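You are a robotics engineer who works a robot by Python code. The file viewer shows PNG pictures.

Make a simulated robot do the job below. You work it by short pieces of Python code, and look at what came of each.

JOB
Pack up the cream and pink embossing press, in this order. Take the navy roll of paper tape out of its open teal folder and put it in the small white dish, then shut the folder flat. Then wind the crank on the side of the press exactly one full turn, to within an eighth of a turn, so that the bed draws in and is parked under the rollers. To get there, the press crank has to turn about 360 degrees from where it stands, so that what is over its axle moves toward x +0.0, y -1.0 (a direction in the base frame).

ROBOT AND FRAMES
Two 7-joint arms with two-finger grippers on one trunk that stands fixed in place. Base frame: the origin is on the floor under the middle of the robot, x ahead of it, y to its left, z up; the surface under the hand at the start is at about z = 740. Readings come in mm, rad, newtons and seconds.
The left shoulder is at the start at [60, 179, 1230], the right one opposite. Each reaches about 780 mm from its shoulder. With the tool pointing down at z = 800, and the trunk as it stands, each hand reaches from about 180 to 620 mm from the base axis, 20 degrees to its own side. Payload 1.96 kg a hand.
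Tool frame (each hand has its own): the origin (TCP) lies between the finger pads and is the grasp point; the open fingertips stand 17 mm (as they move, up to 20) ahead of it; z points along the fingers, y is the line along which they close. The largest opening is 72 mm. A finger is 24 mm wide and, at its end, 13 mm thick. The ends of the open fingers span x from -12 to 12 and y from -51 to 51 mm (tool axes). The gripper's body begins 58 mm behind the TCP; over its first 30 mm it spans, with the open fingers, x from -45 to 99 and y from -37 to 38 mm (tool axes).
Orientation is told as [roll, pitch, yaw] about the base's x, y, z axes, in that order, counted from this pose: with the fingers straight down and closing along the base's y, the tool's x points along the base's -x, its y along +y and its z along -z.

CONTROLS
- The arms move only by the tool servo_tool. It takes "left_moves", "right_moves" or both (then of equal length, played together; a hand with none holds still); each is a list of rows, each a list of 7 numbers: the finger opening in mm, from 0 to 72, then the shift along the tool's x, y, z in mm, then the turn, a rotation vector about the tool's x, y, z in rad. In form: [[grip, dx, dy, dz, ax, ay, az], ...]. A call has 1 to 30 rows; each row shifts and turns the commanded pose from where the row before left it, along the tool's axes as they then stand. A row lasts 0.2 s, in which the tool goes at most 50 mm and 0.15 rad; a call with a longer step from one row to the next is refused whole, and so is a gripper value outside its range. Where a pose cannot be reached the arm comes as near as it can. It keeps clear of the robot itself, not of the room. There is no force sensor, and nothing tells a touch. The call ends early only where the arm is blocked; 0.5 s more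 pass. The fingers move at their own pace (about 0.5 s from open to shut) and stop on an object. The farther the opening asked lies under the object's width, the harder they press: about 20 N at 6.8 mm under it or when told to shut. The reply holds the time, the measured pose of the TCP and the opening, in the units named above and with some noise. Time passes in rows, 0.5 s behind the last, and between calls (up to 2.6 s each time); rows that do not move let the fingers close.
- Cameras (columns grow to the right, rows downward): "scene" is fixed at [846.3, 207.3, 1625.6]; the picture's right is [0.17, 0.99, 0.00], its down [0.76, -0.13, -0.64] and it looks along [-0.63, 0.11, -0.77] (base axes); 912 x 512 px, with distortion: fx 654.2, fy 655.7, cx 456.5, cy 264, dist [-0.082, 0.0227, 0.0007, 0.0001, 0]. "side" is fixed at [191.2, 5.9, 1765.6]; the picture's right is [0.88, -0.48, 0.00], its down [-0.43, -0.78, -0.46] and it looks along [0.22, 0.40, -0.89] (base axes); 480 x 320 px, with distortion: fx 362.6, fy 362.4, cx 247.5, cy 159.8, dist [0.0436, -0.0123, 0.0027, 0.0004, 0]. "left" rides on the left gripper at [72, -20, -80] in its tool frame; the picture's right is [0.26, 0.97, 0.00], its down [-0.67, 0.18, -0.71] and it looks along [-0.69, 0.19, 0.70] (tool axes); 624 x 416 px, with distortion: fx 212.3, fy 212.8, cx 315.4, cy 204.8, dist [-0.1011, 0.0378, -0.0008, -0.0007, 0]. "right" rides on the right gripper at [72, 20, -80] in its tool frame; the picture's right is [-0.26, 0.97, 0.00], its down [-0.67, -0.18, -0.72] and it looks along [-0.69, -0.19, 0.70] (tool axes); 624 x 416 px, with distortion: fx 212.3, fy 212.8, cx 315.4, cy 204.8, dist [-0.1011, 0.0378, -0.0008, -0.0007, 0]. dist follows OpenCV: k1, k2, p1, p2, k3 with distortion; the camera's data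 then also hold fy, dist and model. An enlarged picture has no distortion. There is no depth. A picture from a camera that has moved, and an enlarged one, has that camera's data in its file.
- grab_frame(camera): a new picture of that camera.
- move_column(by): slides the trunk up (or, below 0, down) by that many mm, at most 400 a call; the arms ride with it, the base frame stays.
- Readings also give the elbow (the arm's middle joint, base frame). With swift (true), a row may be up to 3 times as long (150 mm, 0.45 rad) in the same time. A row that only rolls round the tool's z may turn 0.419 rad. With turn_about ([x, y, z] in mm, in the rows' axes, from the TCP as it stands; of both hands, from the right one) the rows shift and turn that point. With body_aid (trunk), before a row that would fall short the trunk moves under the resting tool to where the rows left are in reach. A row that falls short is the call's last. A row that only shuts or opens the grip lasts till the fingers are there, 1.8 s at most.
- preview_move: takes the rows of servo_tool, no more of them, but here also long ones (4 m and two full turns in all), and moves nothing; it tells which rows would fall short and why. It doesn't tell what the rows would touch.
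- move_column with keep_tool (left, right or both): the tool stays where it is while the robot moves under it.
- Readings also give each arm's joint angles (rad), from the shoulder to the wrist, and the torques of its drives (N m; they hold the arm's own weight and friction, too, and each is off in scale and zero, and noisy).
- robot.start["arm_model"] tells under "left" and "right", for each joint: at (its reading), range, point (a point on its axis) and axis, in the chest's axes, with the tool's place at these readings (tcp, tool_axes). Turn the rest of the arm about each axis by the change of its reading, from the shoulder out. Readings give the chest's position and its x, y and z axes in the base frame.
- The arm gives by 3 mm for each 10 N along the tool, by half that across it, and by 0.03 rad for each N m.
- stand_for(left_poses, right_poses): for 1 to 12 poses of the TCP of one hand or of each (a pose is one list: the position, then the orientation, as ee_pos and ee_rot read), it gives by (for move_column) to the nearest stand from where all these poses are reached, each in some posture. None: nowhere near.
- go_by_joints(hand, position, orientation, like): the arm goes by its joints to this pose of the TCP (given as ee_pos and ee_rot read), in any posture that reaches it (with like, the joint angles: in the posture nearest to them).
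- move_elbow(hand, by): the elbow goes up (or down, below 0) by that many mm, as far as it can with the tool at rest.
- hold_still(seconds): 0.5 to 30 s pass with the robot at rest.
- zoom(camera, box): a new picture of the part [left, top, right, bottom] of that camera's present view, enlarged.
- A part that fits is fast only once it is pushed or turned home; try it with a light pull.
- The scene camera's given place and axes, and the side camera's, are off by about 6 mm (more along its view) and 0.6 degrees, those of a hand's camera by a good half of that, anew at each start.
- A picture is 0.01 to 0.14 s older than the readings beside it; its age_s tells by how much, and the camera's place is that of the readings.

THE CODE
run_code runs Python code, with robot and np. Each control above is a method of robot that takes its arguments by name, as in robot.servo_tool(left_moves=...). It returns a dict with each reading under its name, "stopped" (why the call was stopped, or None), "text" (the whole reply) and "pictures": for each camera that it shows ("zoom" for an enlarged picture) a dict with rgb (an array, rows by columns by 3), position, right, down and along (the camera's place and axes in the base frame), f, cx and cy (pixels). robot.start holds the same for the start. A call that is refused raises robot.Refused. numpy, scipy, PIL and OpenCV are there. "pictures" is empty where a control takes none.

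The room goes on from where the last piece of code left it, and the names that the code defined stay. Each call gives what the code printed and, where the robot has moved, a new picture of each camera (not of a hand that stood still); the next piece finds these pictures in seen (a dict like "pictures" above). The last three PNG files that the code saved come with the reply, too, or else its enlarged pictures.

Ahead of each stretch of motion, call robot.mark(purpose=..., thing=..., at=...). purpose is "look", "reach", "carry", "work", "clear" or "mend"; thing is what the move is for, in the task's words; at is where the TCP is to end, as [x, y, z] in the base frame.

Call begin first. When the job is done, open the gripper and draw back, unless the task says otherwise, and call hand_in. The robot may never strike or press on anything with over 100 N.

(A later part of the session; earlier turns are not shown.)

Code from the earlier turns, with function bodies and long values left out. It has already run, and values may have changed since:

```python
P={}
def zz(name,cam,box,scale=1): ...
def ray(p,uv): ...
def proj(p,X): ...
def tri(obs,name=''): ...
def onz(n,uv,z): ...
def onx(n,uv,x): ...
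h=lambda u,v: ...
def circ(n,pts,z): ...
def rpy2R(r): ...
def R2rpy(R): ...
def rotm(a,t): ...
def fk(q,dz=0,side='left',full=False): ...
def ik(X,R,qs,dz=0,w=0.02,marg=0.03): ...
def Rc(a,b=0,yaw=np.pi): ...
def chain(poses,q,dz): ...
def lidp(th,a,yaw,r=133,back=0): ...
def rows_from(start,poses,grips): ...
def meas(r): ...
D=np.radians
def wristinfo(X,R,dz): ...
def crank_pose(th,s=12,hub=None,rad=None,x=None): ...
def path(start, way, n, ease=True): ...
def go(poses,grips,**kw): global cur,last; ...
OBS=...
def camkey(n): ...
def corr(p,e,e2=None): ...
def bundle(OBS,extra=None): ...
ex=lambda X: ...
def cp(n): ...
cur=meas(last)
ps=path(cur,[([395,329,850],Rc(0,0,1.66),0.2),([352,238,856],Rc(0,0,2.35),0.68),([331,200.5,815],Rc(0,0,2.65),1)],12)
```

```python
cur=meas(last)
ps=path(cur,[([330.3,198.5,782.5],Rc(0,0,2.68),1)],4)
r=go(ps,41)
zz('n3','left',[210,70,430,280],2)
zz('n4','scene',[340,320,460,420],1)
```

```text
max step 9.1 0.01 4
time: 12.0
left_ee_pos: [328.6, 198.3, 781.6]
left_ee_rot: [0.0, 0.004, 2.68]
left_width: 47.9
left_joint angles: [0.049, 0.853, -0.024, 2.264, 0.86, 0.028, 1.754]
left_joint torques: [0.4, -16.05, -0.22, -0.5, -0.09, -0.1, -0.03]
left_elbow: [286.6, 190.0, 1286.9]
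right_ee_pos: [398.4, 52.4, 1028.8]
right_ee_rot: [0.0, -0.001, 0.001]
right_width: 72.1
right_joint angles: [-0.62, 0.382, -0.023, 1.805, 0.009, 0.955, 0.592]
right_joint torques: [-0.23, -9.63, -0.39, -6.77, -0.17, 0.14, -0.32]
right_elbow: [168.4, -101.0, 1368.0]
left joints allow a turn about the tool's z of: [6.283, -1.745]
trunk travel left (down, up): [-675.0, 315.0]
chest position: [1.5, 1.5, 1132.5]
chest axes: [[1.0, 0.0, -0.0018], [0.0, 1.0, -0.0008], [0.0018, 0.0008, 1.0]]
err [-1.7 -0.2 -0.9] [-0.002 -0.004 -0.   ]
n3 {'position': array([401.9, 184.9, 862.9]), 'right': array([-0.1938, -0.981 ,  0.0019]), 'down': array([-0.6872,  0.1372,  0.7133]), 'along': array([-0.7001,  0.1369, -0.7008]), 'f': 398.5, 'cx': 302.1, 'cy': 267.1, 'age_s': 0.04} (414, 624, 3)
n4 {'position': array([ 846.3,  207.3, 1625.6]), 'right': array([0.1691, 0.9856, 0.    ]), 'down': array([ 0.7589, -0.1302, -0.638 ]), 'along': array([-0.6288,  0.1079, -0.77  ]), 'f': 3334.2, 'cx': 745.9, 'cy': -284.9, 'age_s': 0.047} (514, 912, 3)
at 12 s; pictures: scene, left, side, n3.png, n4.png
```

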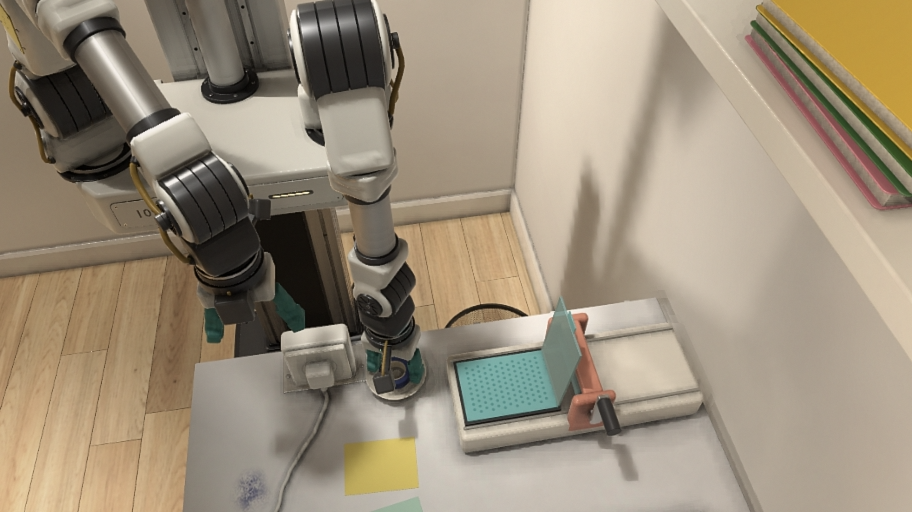

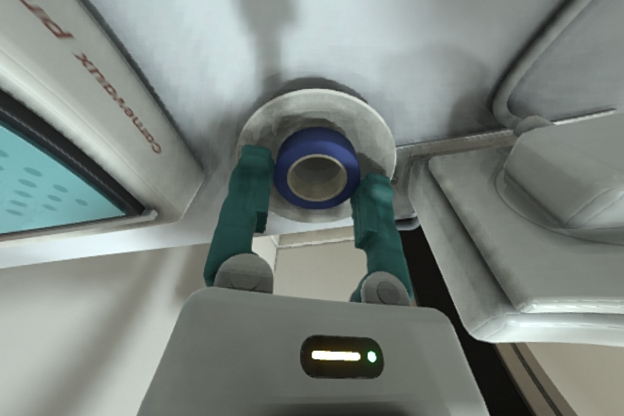

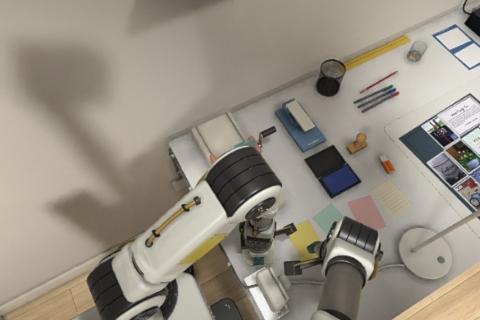

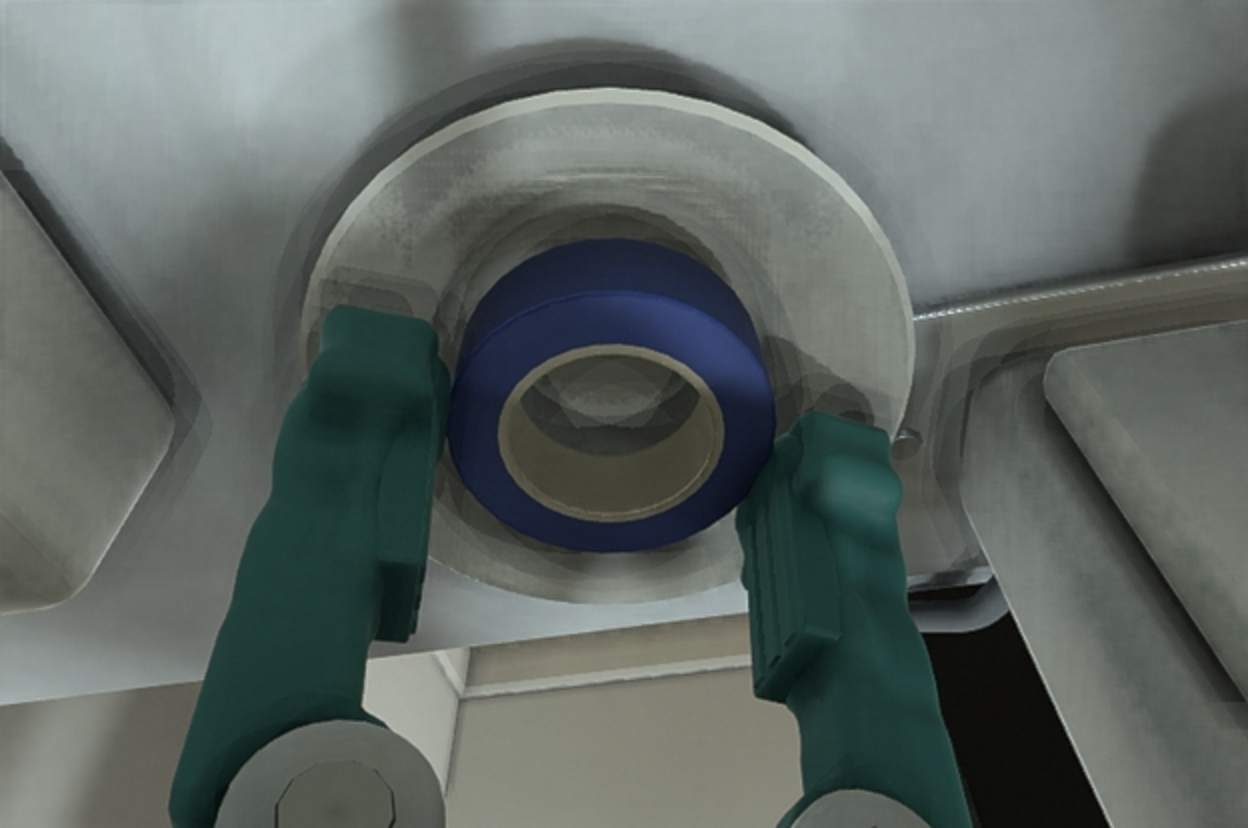

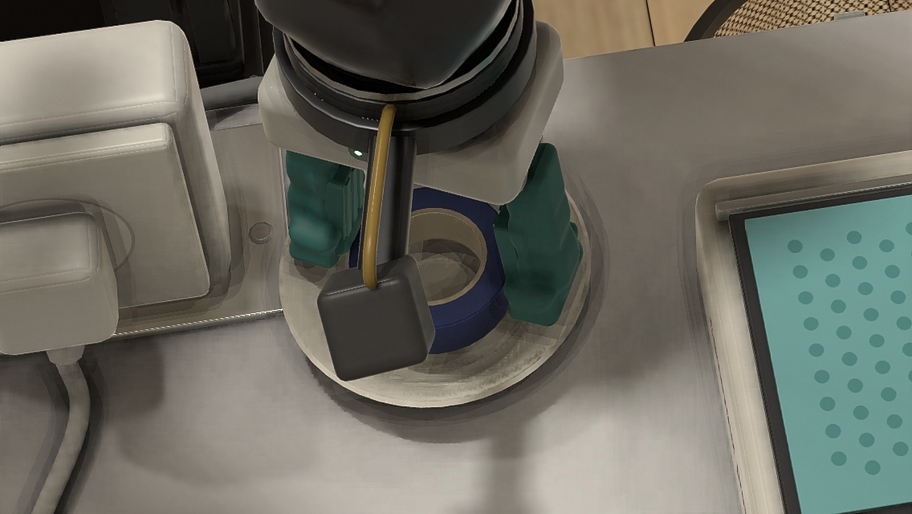

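```python
robot.mark(purpose='clear',thing='navy roll of paper tape',at=[330,199,815])
cur=meas(last)
X,R=cur
r=go([(X,R),(X+[0,0,10],R),(X+[1,2,32],R)],52)
robot.mark(purpose='reach',thing='lid of the teal folder',at=[399,430,948])
ps=path(cur,[([350,250,900],Rc(0,0,2.85),0.33),([388,380,978],Rc(0,0,3.08),0.78),([399,430,974],Rc(0,0,np.pi),1)],11)
r=go(ps,[52,48,44,40,36,32,28,24,24,24,24])
zz('o1','left',[200,40,440,290],2)
zz('o2','scene',[510,240,650,440],1)
zz('o3','scene',[340,320,460,420],1)
```

```text
max step 22.1 0.0 3
time: 14.4
left_ee_pos: [329.5, 203.0, 814.5]
left_ee_rot: [0.002, 0.002, 2.68]
left_width: 51.6
left_joint angles: [-0.066, 0.733, -0.147, 2.321, 0.855, 0.134, 1.787]
left_joint torques: [0.64, -14.63, -1.02, -1.56, -0.07, -0.01, -0.04]
left_elbow: [267.3, 166.2, 1307.5]
right_ee_pos: [398.4, 52.3, 1028.8]
right_ee_rot: [0.0, 0.001, 0.001]
right_width: 72.1
right_joint angles: [-0.62, 0.382, -0.023, 1.805, 0.01, 0.955, 0.592]
right_joint torques: [-0.37, -9.8, -0.61, -6.3, -0.19, 0.09, -0.29]
right_elbow: [170.1, -101.8, 1370.4]
left joints allow a turn about the tool's z of: [6.283, -1.571]
trunk travel left (down, up): [-675.0, 315.0]
chest position: [1.4, 1.4, 1132.5]
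chest axes: [[1.0, 0.0, -0.0017], [0.0, 1.0, -0.0007], [0.0017, 0.0007, 1.0]]
err [-0.1  2.7  0.9] [-0.001  0.003 -0.   ]
max step 41.7 0.054 11
time: 17.0
left_ee_pos: [401.0, 433.9, 973.3]
left_ee_rot: [0.008, -0.002, -3.136]
left_width: 23.9
left_joint angles: [0.082, 0.653, -0.707, 1.765, 0.522, 0.925, 2.133]
left_joint torques: [0.47, -16.92, -4.7, -4.79, -0.02, 0.05, 0.03]
left_elbow: [240.9, 214.9, 1329.7]
right_ee_pos: [398.3, 52.7, 1028.8]
right_ee_rot: [0.0, -0.001, 0.001]
right_width: 72.1
right_joint angles: [-0.618, 0.377, -0.023, 1.805, 0.01, 0.96, 0.592]
right_joint torques: [-0.74, -9.62, -0.67, -6.8, -0.24, 0.14, -0.29]
right_elbow: [169.6, -102.5, 1368.9]
left joints allow a turn about the tool's z of: [5.934, -0.873]
trunk travel left (down, up): [-675.0, 315.0]
chest position: [2.0, 1.6, 1130.5]
chest axes: [[1.0, 0.0, -0.0017], [0.0, 1.0, -0.0015], [0.0017, 0.0015, 1.0]]
err [ 2.   3.9 -0.7] [-0.008  0.002  0.006]
o1 {'position': array([ 470.9,  454.8, 1053.7]), 'right': array([ 0.2681, -0.9634,  0.006 ]), 'down': array([-0.6714, -0.1824,  0.7183]), 'along': array([-0.6908, -0.1966, -0.6957]), 'f': 331.7, 'cx': 303.6, 'cy': 274.3, 'age_s': 0.027} (414, 624, 3)
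o2 {'position': array([ 846.3,  207.3, 1625.6]), 'right': array([0.1691, 0.9856, 0.    ]), 'down': array([ 0.7589, -0.1302, -0.638 ]), 'along': array([-0.6288,  0.1079, -0.77  ]), 'f': 1665.6, 'cx': 138.4, 'cy': 61.3, 'age_s': 0.034} (514, 912, 3)
o3 {'position': array([ 846.3,  207.3, 1625.6]), 'right': array([0.1691, 0.9856, 0.    ]), 'down': array([ 0.7589, -0.1302, -0.638 ]), 'along': array([-0.6288,  0.1079, -0.77  ]), 'f': 3334.2, 'cx': 745.9, 'cy': -284.9, 'age_s': 0.034} (514, 912, 3)
at 17 s; pictures: scene, left, side, o1.png, o2.png, o3.png
```

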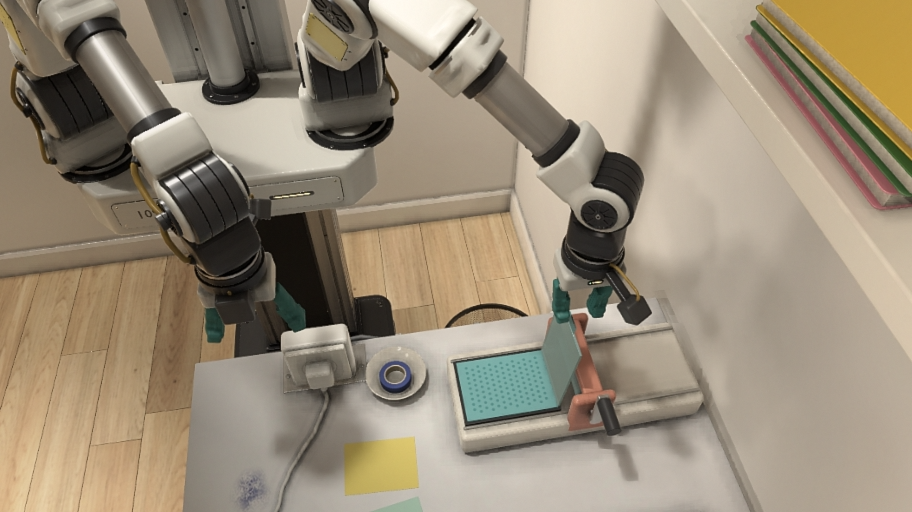

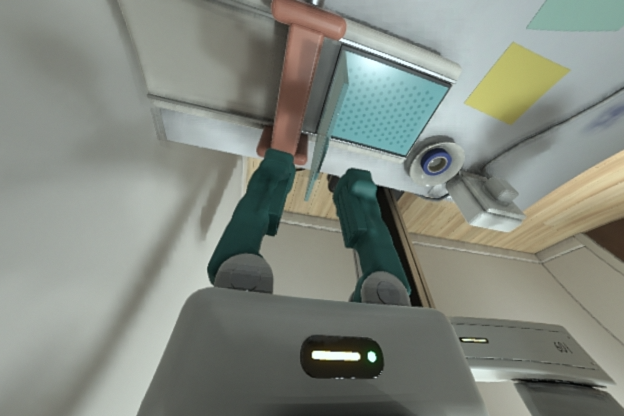

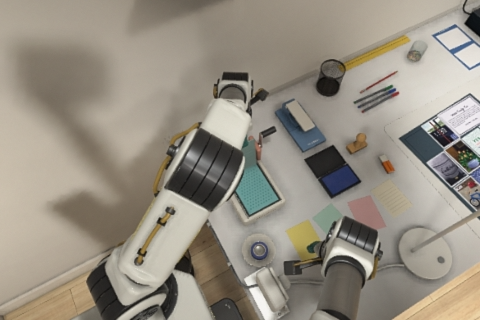

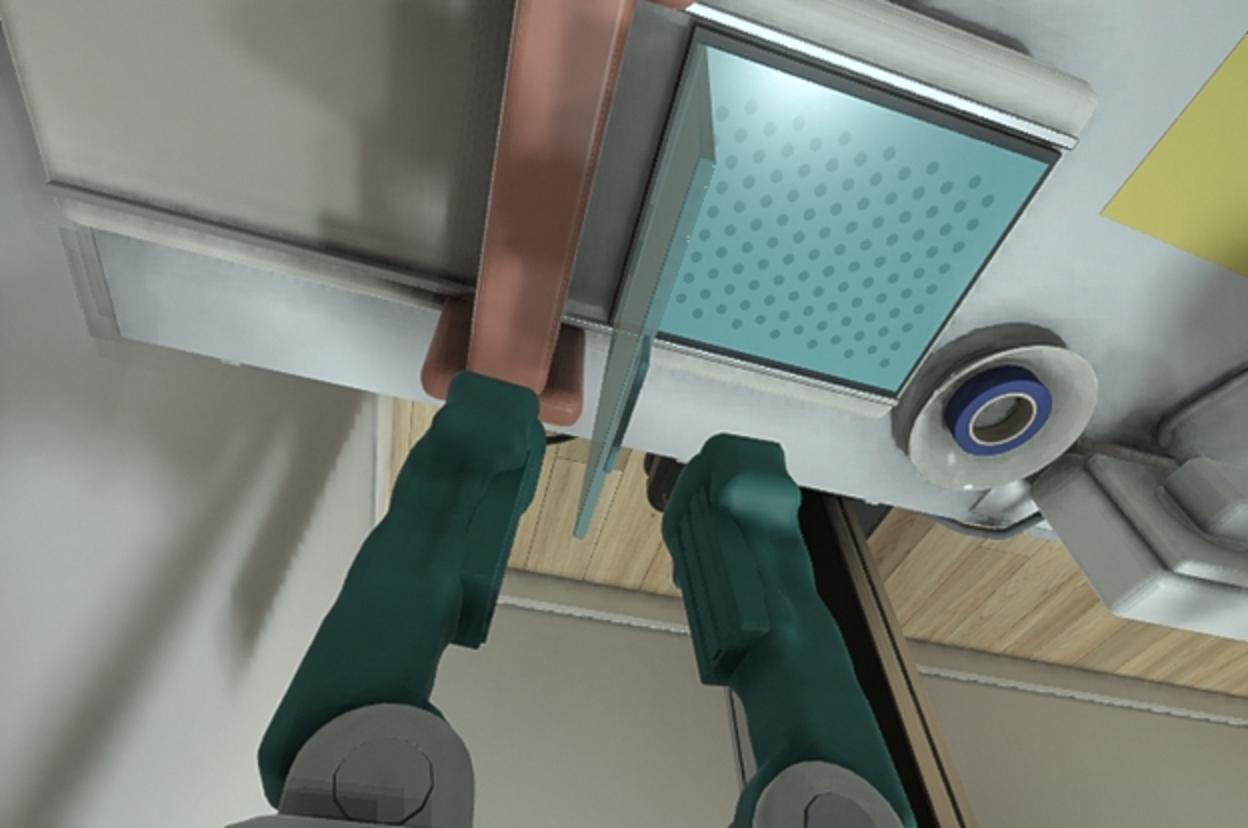

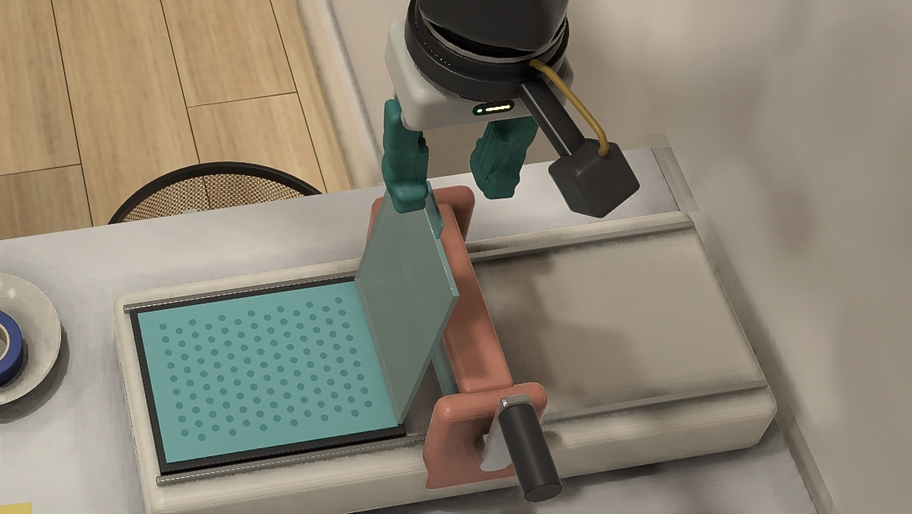

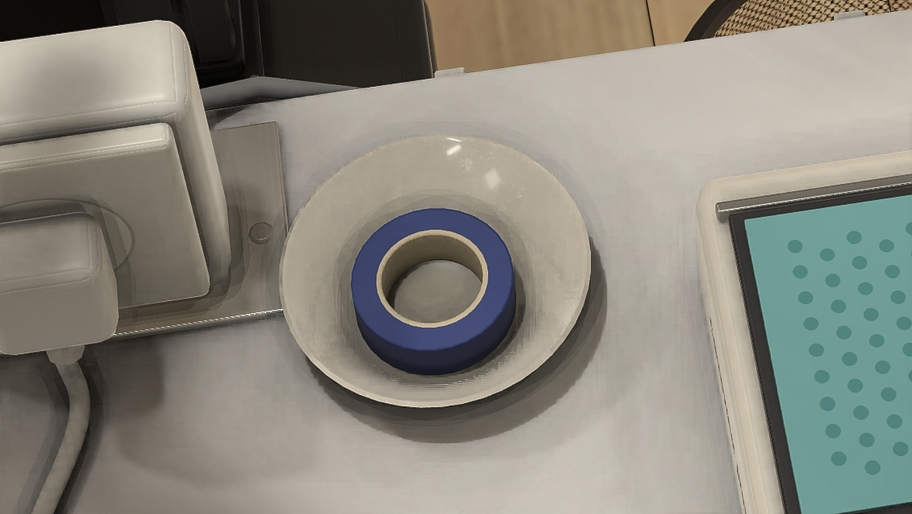

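```python
OBS['lidTF'].append(('o1',h(708,160)));OBS['lidTN'].append(('o1',h(580,537)))
OBS['fFF'].append(('o1',h(1050,164)));OBS['fFN'].append(('o1',h(895,391)))
OBS['dot1'].append(('o1',h(884,363)));OBS['dot2'].append(('o1',h(988,201)))
OBS['y1'].append(('o1',h(1102,212)))
OBS['fFF'].append(('m8',h(348,191)));OBS['fFN'].append(('m8',h(914,363)))
OBS['dot1'].append(('m8',h(819,414)));OBS['dot2'].append(('m8',h(448,312)))
OBS['armc'].append(('m7',h(855,563)));OBS['hend'].append(('m7',h(222,451)));OBS['hingeN'].append(('m8',h(666,762)))
XS,E,V=bundle(OBS,ex)
Hg=np.array([(XS['tabN'][0]+XS['tabF'][0])/2,(XS['hingeN'][1]+XS['hingeF'][1])/2+1,XS['fFF'][2]+1.5])
Tt=(XS['tabN']+XS['tabF'])/2
LT=np.linalg.norm(Tt-Hg);th0=np.degrees(np.arctan2(Tt[2]-Hg[2],-(Tt[1]-Hg[1])));print(Hg,LT,th0)
def lidpose(th,a,yt,zt):
    t=D(th);R=Rc(D(a));T=Hg+LT*np.array([0,-np.cos(t),np.sin(t)])
    return T-yt*R[:,1]-zt*R[:,2],R
cur=meas(last)
robot.mark(purpose='work',thing='lid of the teal folder',at=[float(v) for v in lidpose(0,16,20,10)[0].round()])
e=lidpose(th0,0,0,3)
ps=[((cur[0]+e[0])/2+[0,-1,1],e[1]),e]
for th,a,yt in ((92,1,2),(87,3,5),(81,6,8),(74,9,11),(67,12,13),(61,14,13),(56,16,13)):
    ps.append(lidpose(th,a,yt,3))
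r=go(ps,24)
zz('p1','left',[200,40,440,290],2)
zz('p2','scene',[440,270,600,440],1)
```

```text
lidTN [352.3 428.6 929.5] [0.6 0.6 1.7]
lidTF [444.9 429.  929.3] [0.6 0.6 1.7]
hingeN [351.5 415.3 801.9] [0.6 0.7 1.8]
hingeF [446.1 415.3 801.7] [0.8 0.8 2.1]
tape [398.7 331.8 815.8] [0.6 0.7 1.9]
fFF [445.7 287.9 800.9] [0.7 0.7 1.8]
fFN [352.3 287.9 800.8] [0.6 0.7 1.8]
armc [481.4 449.1 883.1] [0.7 0.7 1.7]
hend [528.2 454.9 877. ] [0.8 0.8 1.7]
y1 [429.  213.4 742.8] [0.8 0.8 2. ]
y2 [503.6 209.2 742.9] [0.9 0.9 2. ]
tabN [385.  429.9 940.4] [0.7 0.7 1.8]
tabF [411.8 430.  940.9] [0.7 0.7 1.8]
levB [633.5 554.5 801.2] [1.4 1.4 2.1]
hub [483.5 454.5 820.1] [0.9 1.1 2.4]
dish [330.8 199.4 762.6] [1.  1.  2.5]
dot1 [363.2 300.5 800.8] [0.6 0.7 1.8]
dot2 [430.1 300.6 800.9] [0.6 0.7 1.8]
{'scene': [-1.061, -0.207, 6.399, 0.003, -0.003, 0.001], 'side': [-0.182, 0.212, 3.421, 0.0, -0.0, 0.002], 'left': [0.058, -0.334, -2.807, 0.001, 0.0, -0.001], 'right': [-1.409, -1.138, -0.017, 0.002, -0.001, -0.004]} rms 0.48
[398.42876342 416.26565737 802.35758926] 138.9432444557522 95.65689367838358
max step 15.9 0.052 9
time: 20.0
left_ee_pos: [397.0, 348.6, 923.6]
left_ee_rot: [-0.282, -0.002, 3.138]
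left_width: 23.9
left_joint angles: [-0.405, 0.682, -0.829, 2.086, 0.445, 0.511, 2.477]
left_joint torques: [0.08, -13.97, -5.59, -3.27, -0.16, -0.18, 0.04]
left_elbow: [242.4, 127.8, 1327.1]
right_ee_pos: [398.3, 52.4, 1028.8]
right_ee_rot: [0.0, 0.001, 0.001]
right_width: 72.1
right_joint angles: [-0.62, 0.379, -0.023, 1.803, 0.009, 0.96, 0.592]
right_joint torques: [-0.5, -9.54, -0.49, -6.59, -0.18, 0.06, -0.29]
right_elbow: [169.6, -102.5, 1368.9]
left joints allow a turn about the tool's z of: [6.283, -0.698]
trunk travel left (down, up): [-675.0, 315.0]
chest position: [1.4, 1.1, 1130.1]
chest axes: [[1.0, 0.0, -0.0017], [0.0, 1.0, -0.0008], [0.0017, 0.0008, 1.0]]
err [-1.4 -1.6 -0.4] [ 0.003  0.002 -0.004]
p1 {'position': array([ 467.2,  345.1, 1004.6]), 'right': array([ 0.2583, -0.9276, -0.2701]), 'down': array([-0.6753, -0.3732,  0.6361]), 'along': array([-0.6909,  0.0181, -0.7228]), 'f': 331.7, 'cx': 303.6, 'cy': 274.3, 'age_s': 0.022} (414, 624, 3)
p2 {'position': array([ 846.3,  207.3, 1625.6]), 'right': array([0.1691, 0.9856, 0.    ]), 'down': array([ 0.7589, -0.1302, -0.638 ]), 'along': array([-0.6288,  0.1079, -0.77  ]), 'f': 1963.9, 'cx': 263.4, 'cy': -18.2, 'age_s': 0.029} (514, 912, 3)
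at 20 s; pictures: scene, left, side, p1.png, p2.png
```

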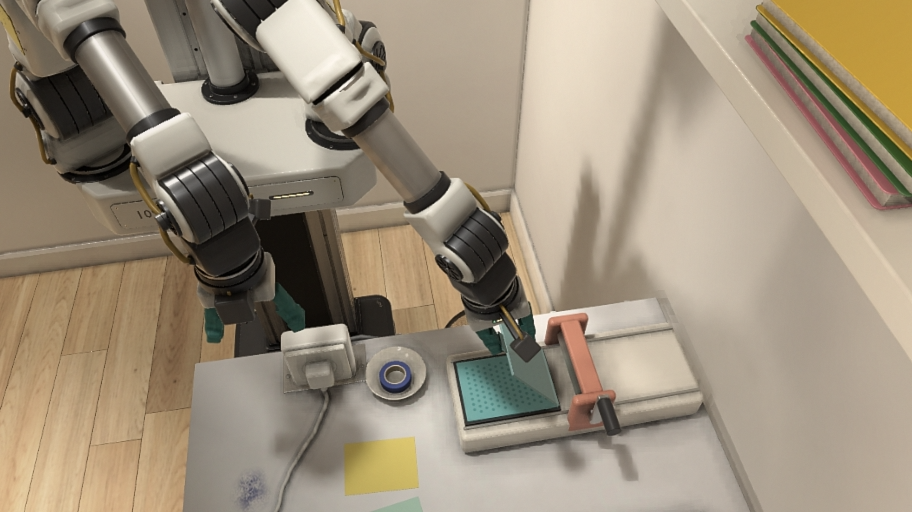

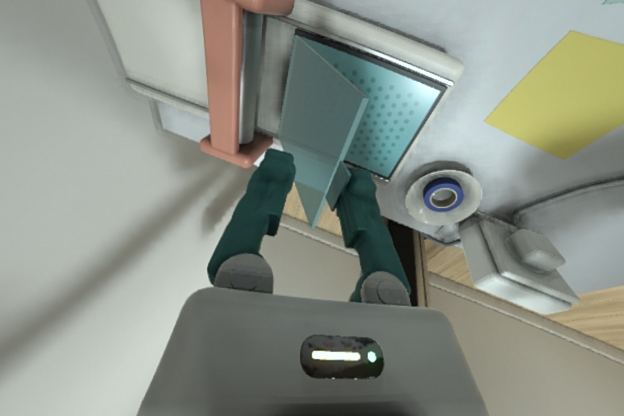

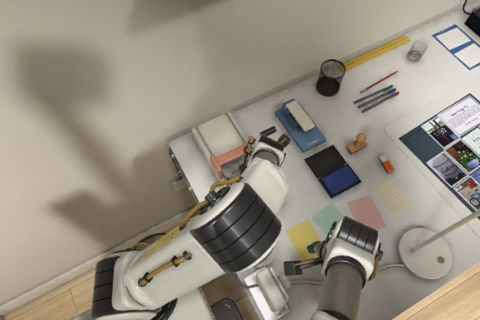

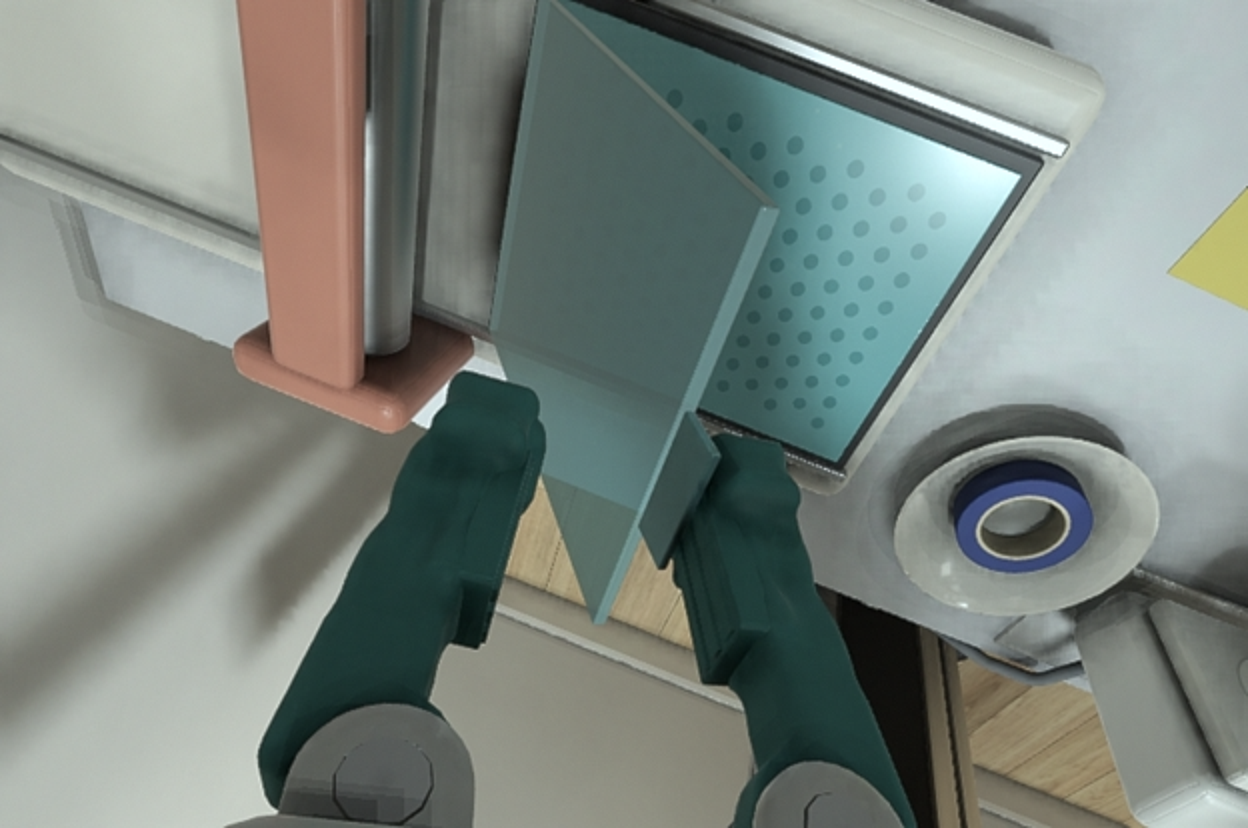

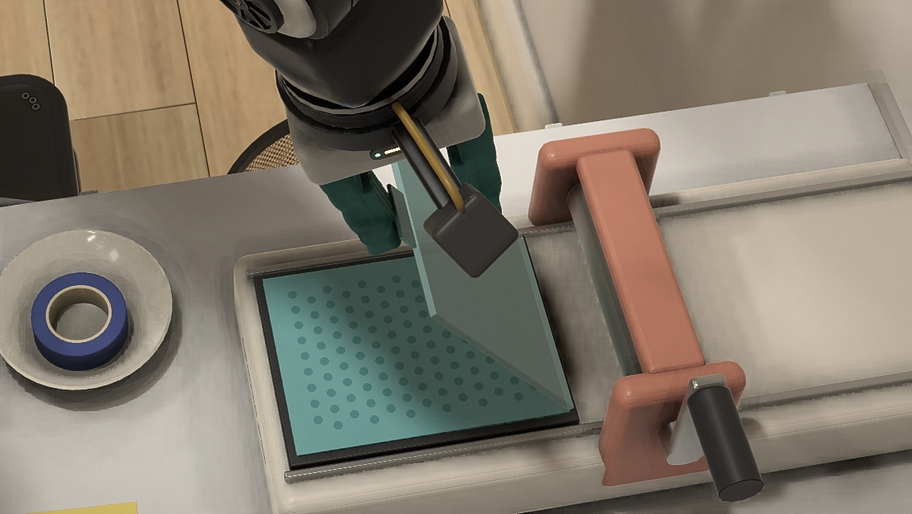

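```python
Xm,Rm=meas(last)
t1=tri([(cp('p1'),h(718,456)),(cp('p2'),(406,225))],'tab tip far')
t2=tri([('p1c',h(663,569)),('p2c',(390,185))],'tab tip near')
t3=tri([('p1c',h(772,208)),('p2c',(433,316))],'lid corner far')
for t in (t1,t2,t3): print(Rm.T@(t-Xm),np.linalg.norm((t-Hg)[1:]),np.degrees(np.arctan2(t[2]-Hg[2],Hg[1]-t[1])))
tri([('m1c',h(330,95)),('p1c',h(1063,148)),(cp('s2'),(628,497)),(cp('r1'),h(692,535))],'rail end')
for z in (786,789): print(onz('m1c',h(640,160),z),onz('m1c',h(640,130),z))
cur=meas(last)
plan=[(50,16,13,3,24),(43,16,13,3,24),(36,16,14,4,28),(29,16,16,4,32),(22,16,18,5,36),(16,16,20,5,40),(11,16,20,6,40),(7,16,20,6,40),(4,16,20,7,40)]
ps=[lidpose(*p[:4]) for p in plan];gs=[p[4] for p in plan]
X,R=ps[-1]
ps+=[(X+[0,-3,-1],R),(X+[0,-8,0],R)];gs+=[40,40]
for p in ps: print(p[0].round(1))
print(robot.preview_move(left_moves=rows_from(cur,ps,gs))['text'])
```

```text
tab tip far [417.1 337.7 930.3] [[-2.3, 0.2, 1.4], [2.3, -0.2, -1.4]]
tab tip near [388.  337.1 921.2] [[-0.3, 0.3, 0.3], [0.3, -0.3, -0.3]]
lid corner far [444.9 343.7 907.4] [[0.2, 0.3, -0.1], [-0.2, -0.3, 0.1]]
[20.15514975  8.5376026  -9.47488967] 150.13105693770765 58.44098634263671
[-8.99569716 11.77161382 -0.84670412] 142.7644958686637 56.31764182596023
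[47.95581217  9.03345802 14.12994896] 127.69493804432467 55.36094617956828
rail end [452.4 281.7 797.4] [[0.2, -0.7, -0.1], [-0.1, 0.1, -0.0], [0.1, 0.2, -0.0], [-0.2, 0.4, 0.1]]
[404.35080801 278.92998915 786.        ] [405.57142769 275.20428143 786.        ]
[404.61269595 278.57701112 789.        ] [405.81110916 274.91908438 789.        ]
[398.4 338.6 915.3]
[398.4 326.3 903.6]
[398.4 316.2 891.7]
[398.4 309.  878. ]
[398.4 303.4 864.2]
[398.4 300.6 851. ]
[398.4 297.4 840.1]
[398.4 295.9 830.6]
[398.4 295.  824.3]
[398.4 292.  823.3]
[398.4 287.  824.3]
every row is in reach
at 20 s; pictures: scene, side
```

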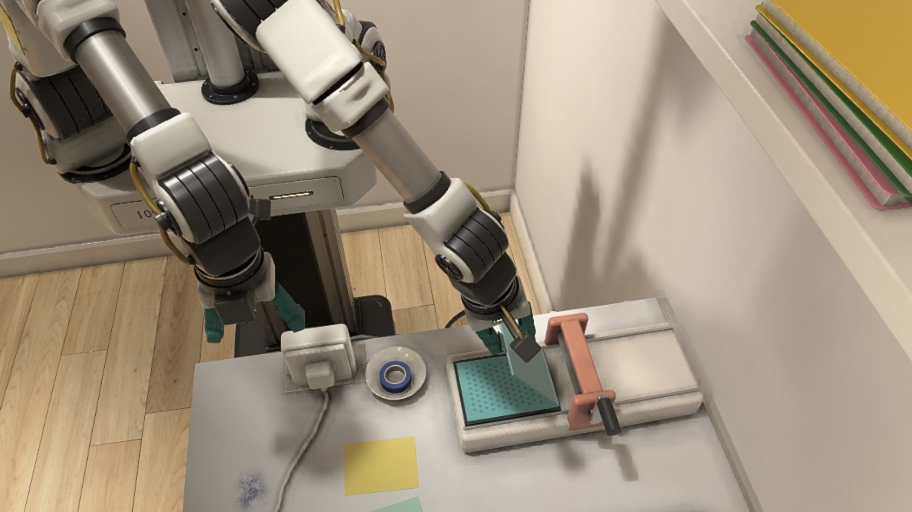

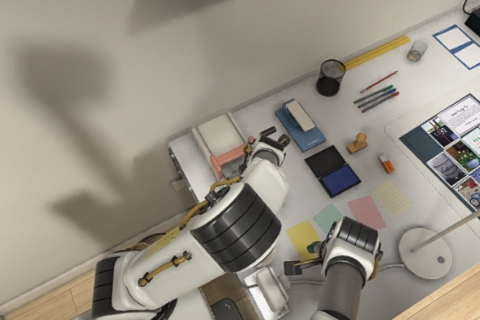

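```python
r=go(ps,gs)
zz('q1','left',[180,20,460,290],2)
zz('q2','scene',[440,310,640,460],2)
```

```text
max step 17.0 0.005 11
time: 22.5
left_ee_pos: [397.3, 285.4, 825.0]
left_ee_rot: [-0.282, 0.0, 3.14]
left_width: 39.3
left_joint angles: [-0.405, 0.925, -0.593, 2.056, 0.625, 0.312, 2.557]
left_joint torques: [0.01, -15.06, -5.34, -2.31, -0.06, -0.12, 0.05]
left_elbow: [281.4, 102.1, 1269.2]
right_ee_pos: [399.0, 51.1, 1028.1]
right_ee_rot: [0.0, -0.001, 0.001]
right_width: 72.1
right_joint angles: [-0.62, 0.379, -0.023, 1.803, 0.009, 0.96, 0.593]
right_joint torques: [-0.04, -9.91, -0.48, -6.41, -0.19, 0.09, -0.26]
right_elbow: [169.6, -102.5, 1368.9]
left joints allow a turn about the tool's z of: [6.283, -0.349]
trunk travel left (down, up): [-675.0, 315.0]
chest position: [1.4, 0.8, 1130.1]
chest axes: [[1.0, 0.0001, -0.0017], [-0.0001, 1.0, -0.0005], [0.0017, 0.0005, 1.0]]
err [-1.1 -1.6  0.7] [ 0.003 -0.    -0.002]
q1 {'position': array([468.7, 282.9, 907. ]), 'right': array([ 0.2612, -0.9268, -0.2699]), 'down': array([-0.6736, -0.3753,  0.6367]), 'along': array([-0.6914,  0.0155, -0.7223]), 'f': 305.6, 'cx': 304.3, 'cy': 284.2, 'age_s': 0.016} (414, 624, 3)
q2 {'position': array([ 846.3,  207.3, 1625.6]), 'right': array([0.1691, 0.9856, 0.    ]), 'down': array([ 0.7589, -0.1302, -0.638 ]), 'along': array([-0.6288,  0.1079, -0.77  ]), 'f': 2208.8, 'cx': 170.2, 'cy': -155.0, 'age_s': 0.023} (514, 912, 3)
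at 23 s; pictures: scene, left, side, q1.png, q2.png
```

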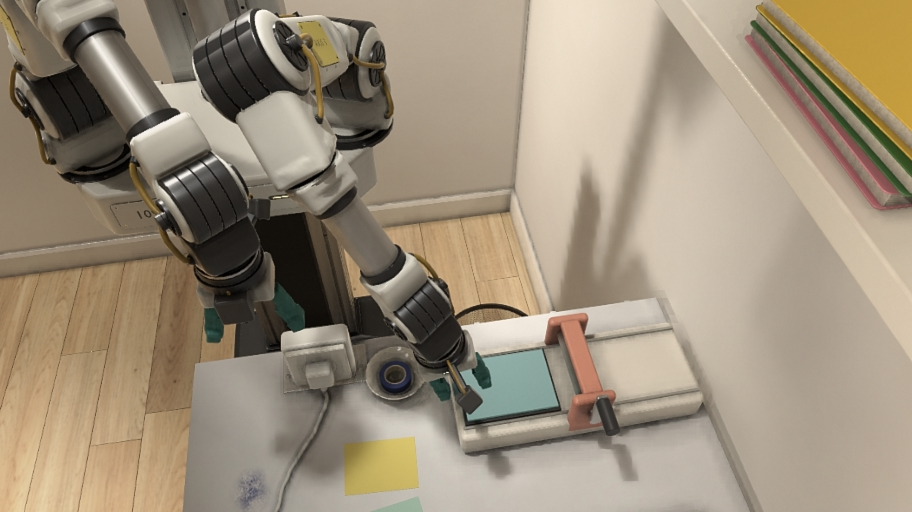

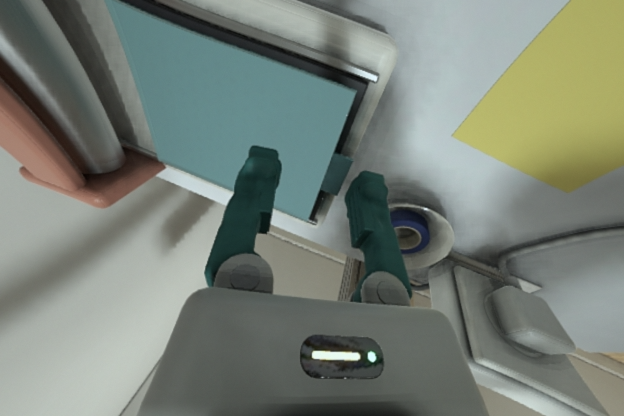

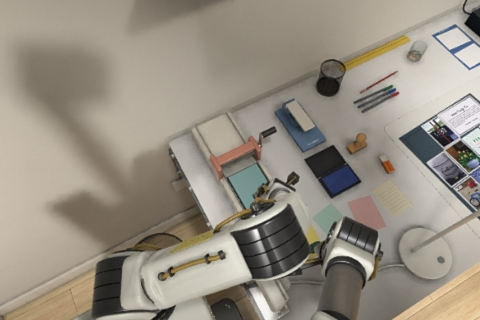

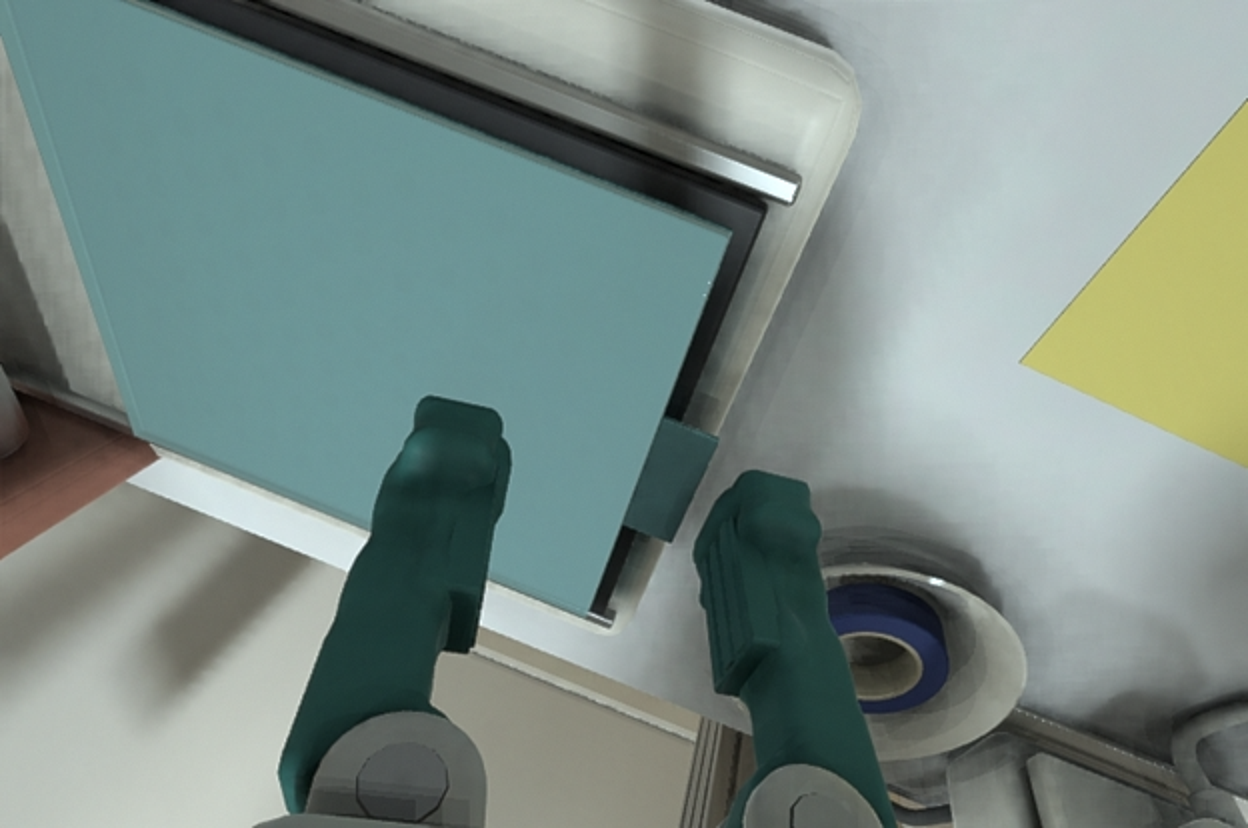

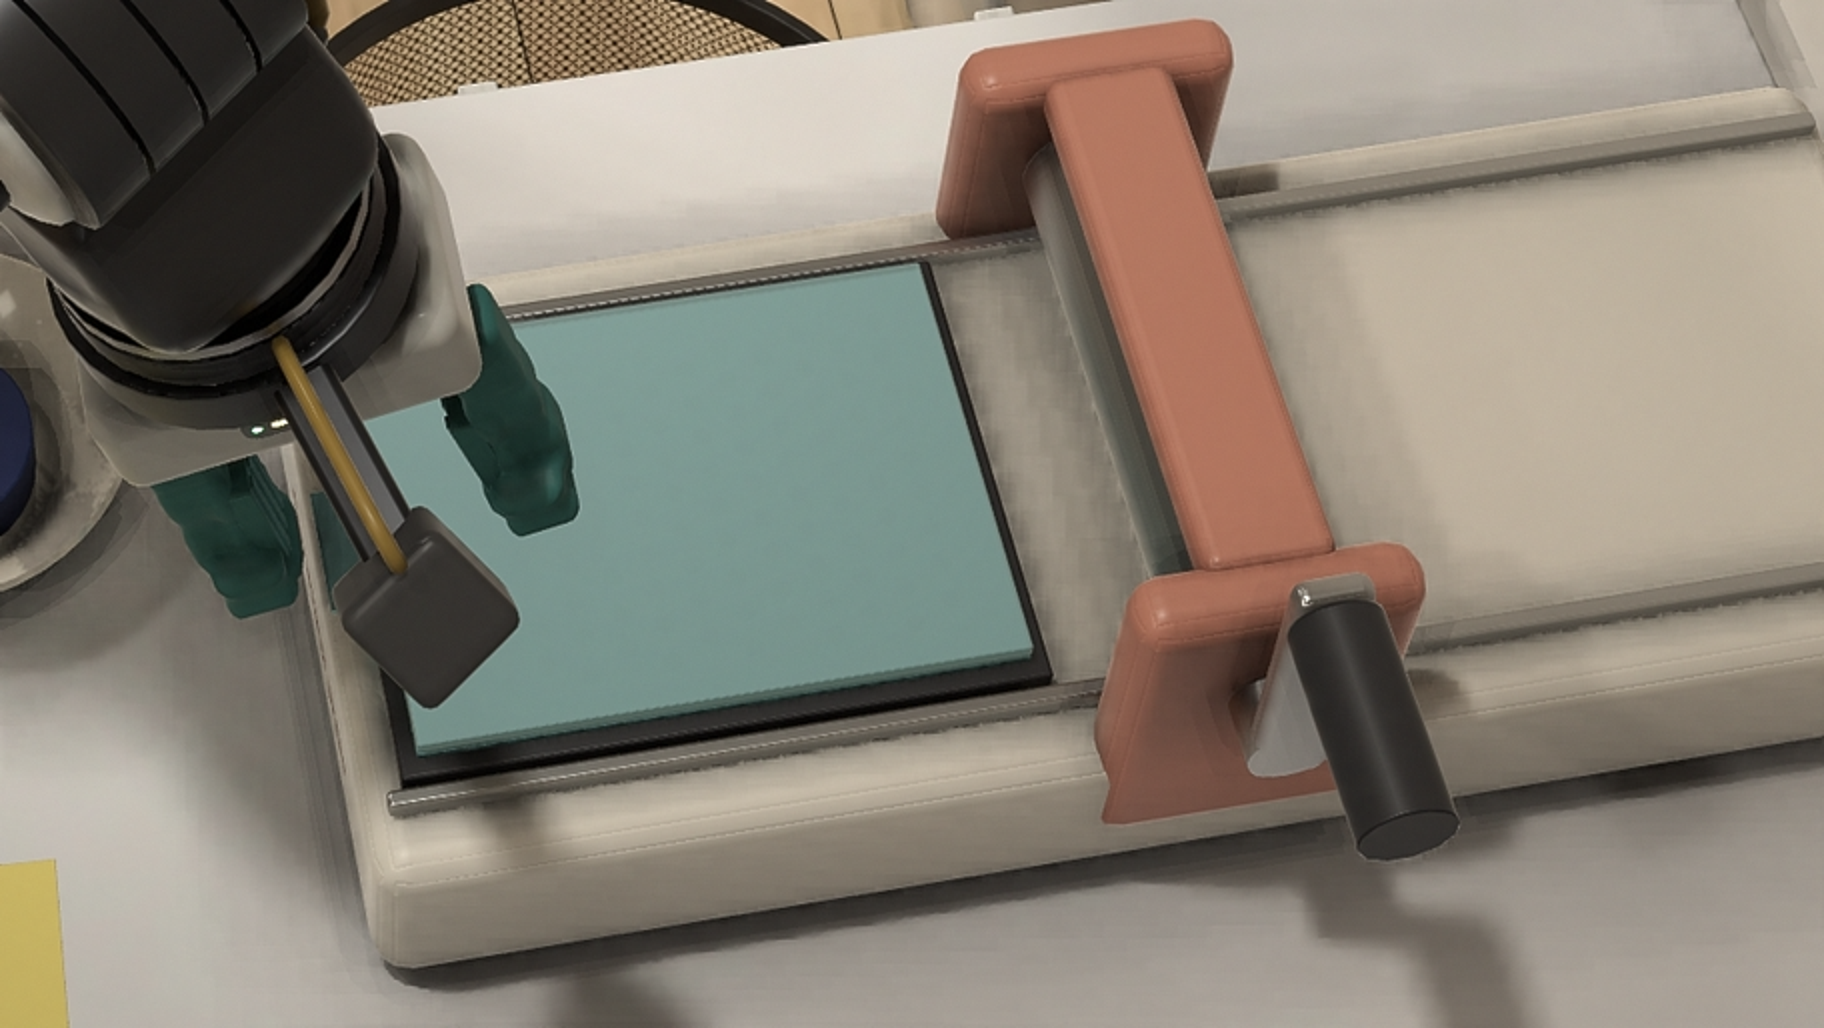

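```python
HUB=np.array([519,454.7,820.]);RAD=57
cur=meas(last)
Xg,Rg=crank_pose(0,s=9.5)
print(Xg,R2rpy(Rg))
robot.mark(purpose='reach',thing='crank handle of the press',at=[float(v) for v in Xg.round()])
Xp=Xg-36*Rg[:,2]
ps=path(cur,[([402,286,856],cur[1],0.18),([478,385,922],Rc(D(19)),0.72),(Xp,Rg,1)],10)
print(robot.preview_move(left_moves=rows_from(cur,ps,40))['text'])
r=go(ps,40)
zz('u1','left',[220,60,420,260],2)
zz('u2','scene',[560,340,680,450],2)
```

```text
[519.00000726 451.39942678 885.90821062] [-3.54827654e-01 -7.16145554e-07 -3.14159239e+00]
every row is in reach
max step 36.5 0.011 10
time: 25.1
left_ee_pos: [519.2, 441.1, 919.8]
left_ee_rot: [-0.353, 0.001, -3.137]
left_width: 39.3
left_joint angles: [-0.082, 1.075, -0.778, 1.354, 0.473, 0.792, 2.508]
left_joint torques: [0.2, -21.2, -7.86, -3.68, -0.14, -0.2, 0.04]
left_elbow: [311.4, 182.0, 1236.0]
right_ee_pos: [399.0, 51.5, 1028.0]
right_ee_rot: [0.0, -0.001, 0.001]
right_width: 72.1
right_joint angles: [-0.62, 0.374, -0.023, 1.805, 0.009, 0.962, 0.593]
right_joint torques: [-0.51, -9.88, -0.34, -6.8, -0.22, 0.14, -0.34]
right_elbow: [167.3, -100.5, 1366.7]
left joints allow a turn about the tool's z of: [6.283, -0.698]
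trunk travel left (down, up): [-675.0, 315.0]
chest position: [3.2, 1.5, 1129.0]
chest axes: [[1.0, 0.0, -0.0021], [0.0, 1.0, -0.001], [0.0021, 0.001, 1.0]]
err [0.2 2.2 0.1] [-0.002 -0.001  0.005]
u1 {'position': array([ 591.3,  433.7, 1000.9]), 'right': array([ 0.2653, -0.9048, -0.3333]), 'down': array([-0.6737, -0.4212,  0.6072]), 'along': array([-0.6897,  0.0634, -0.7213]), 'f': 418.9, 'cx': 301.6, 'cy': 301.6, 'age_s': 0.043} (414, 624, 3)
u2 {'position': array([ 846.3,  207.3, 1625.6]), 'right': array([0.1691, 0.9856, 0.    ]), 'down': array([ 0.7589, -0.1302, -0.638 ]), 'along': array([-0.6288,  0.1079, -0.77  ]), 'f': 2993.0, 'cx': -300.7, 'cy': -347.8, 'age_s': 0.05} (514, 912, 3)
at 25 s; pictures: scene, left, side, u1.png, u2.png
```

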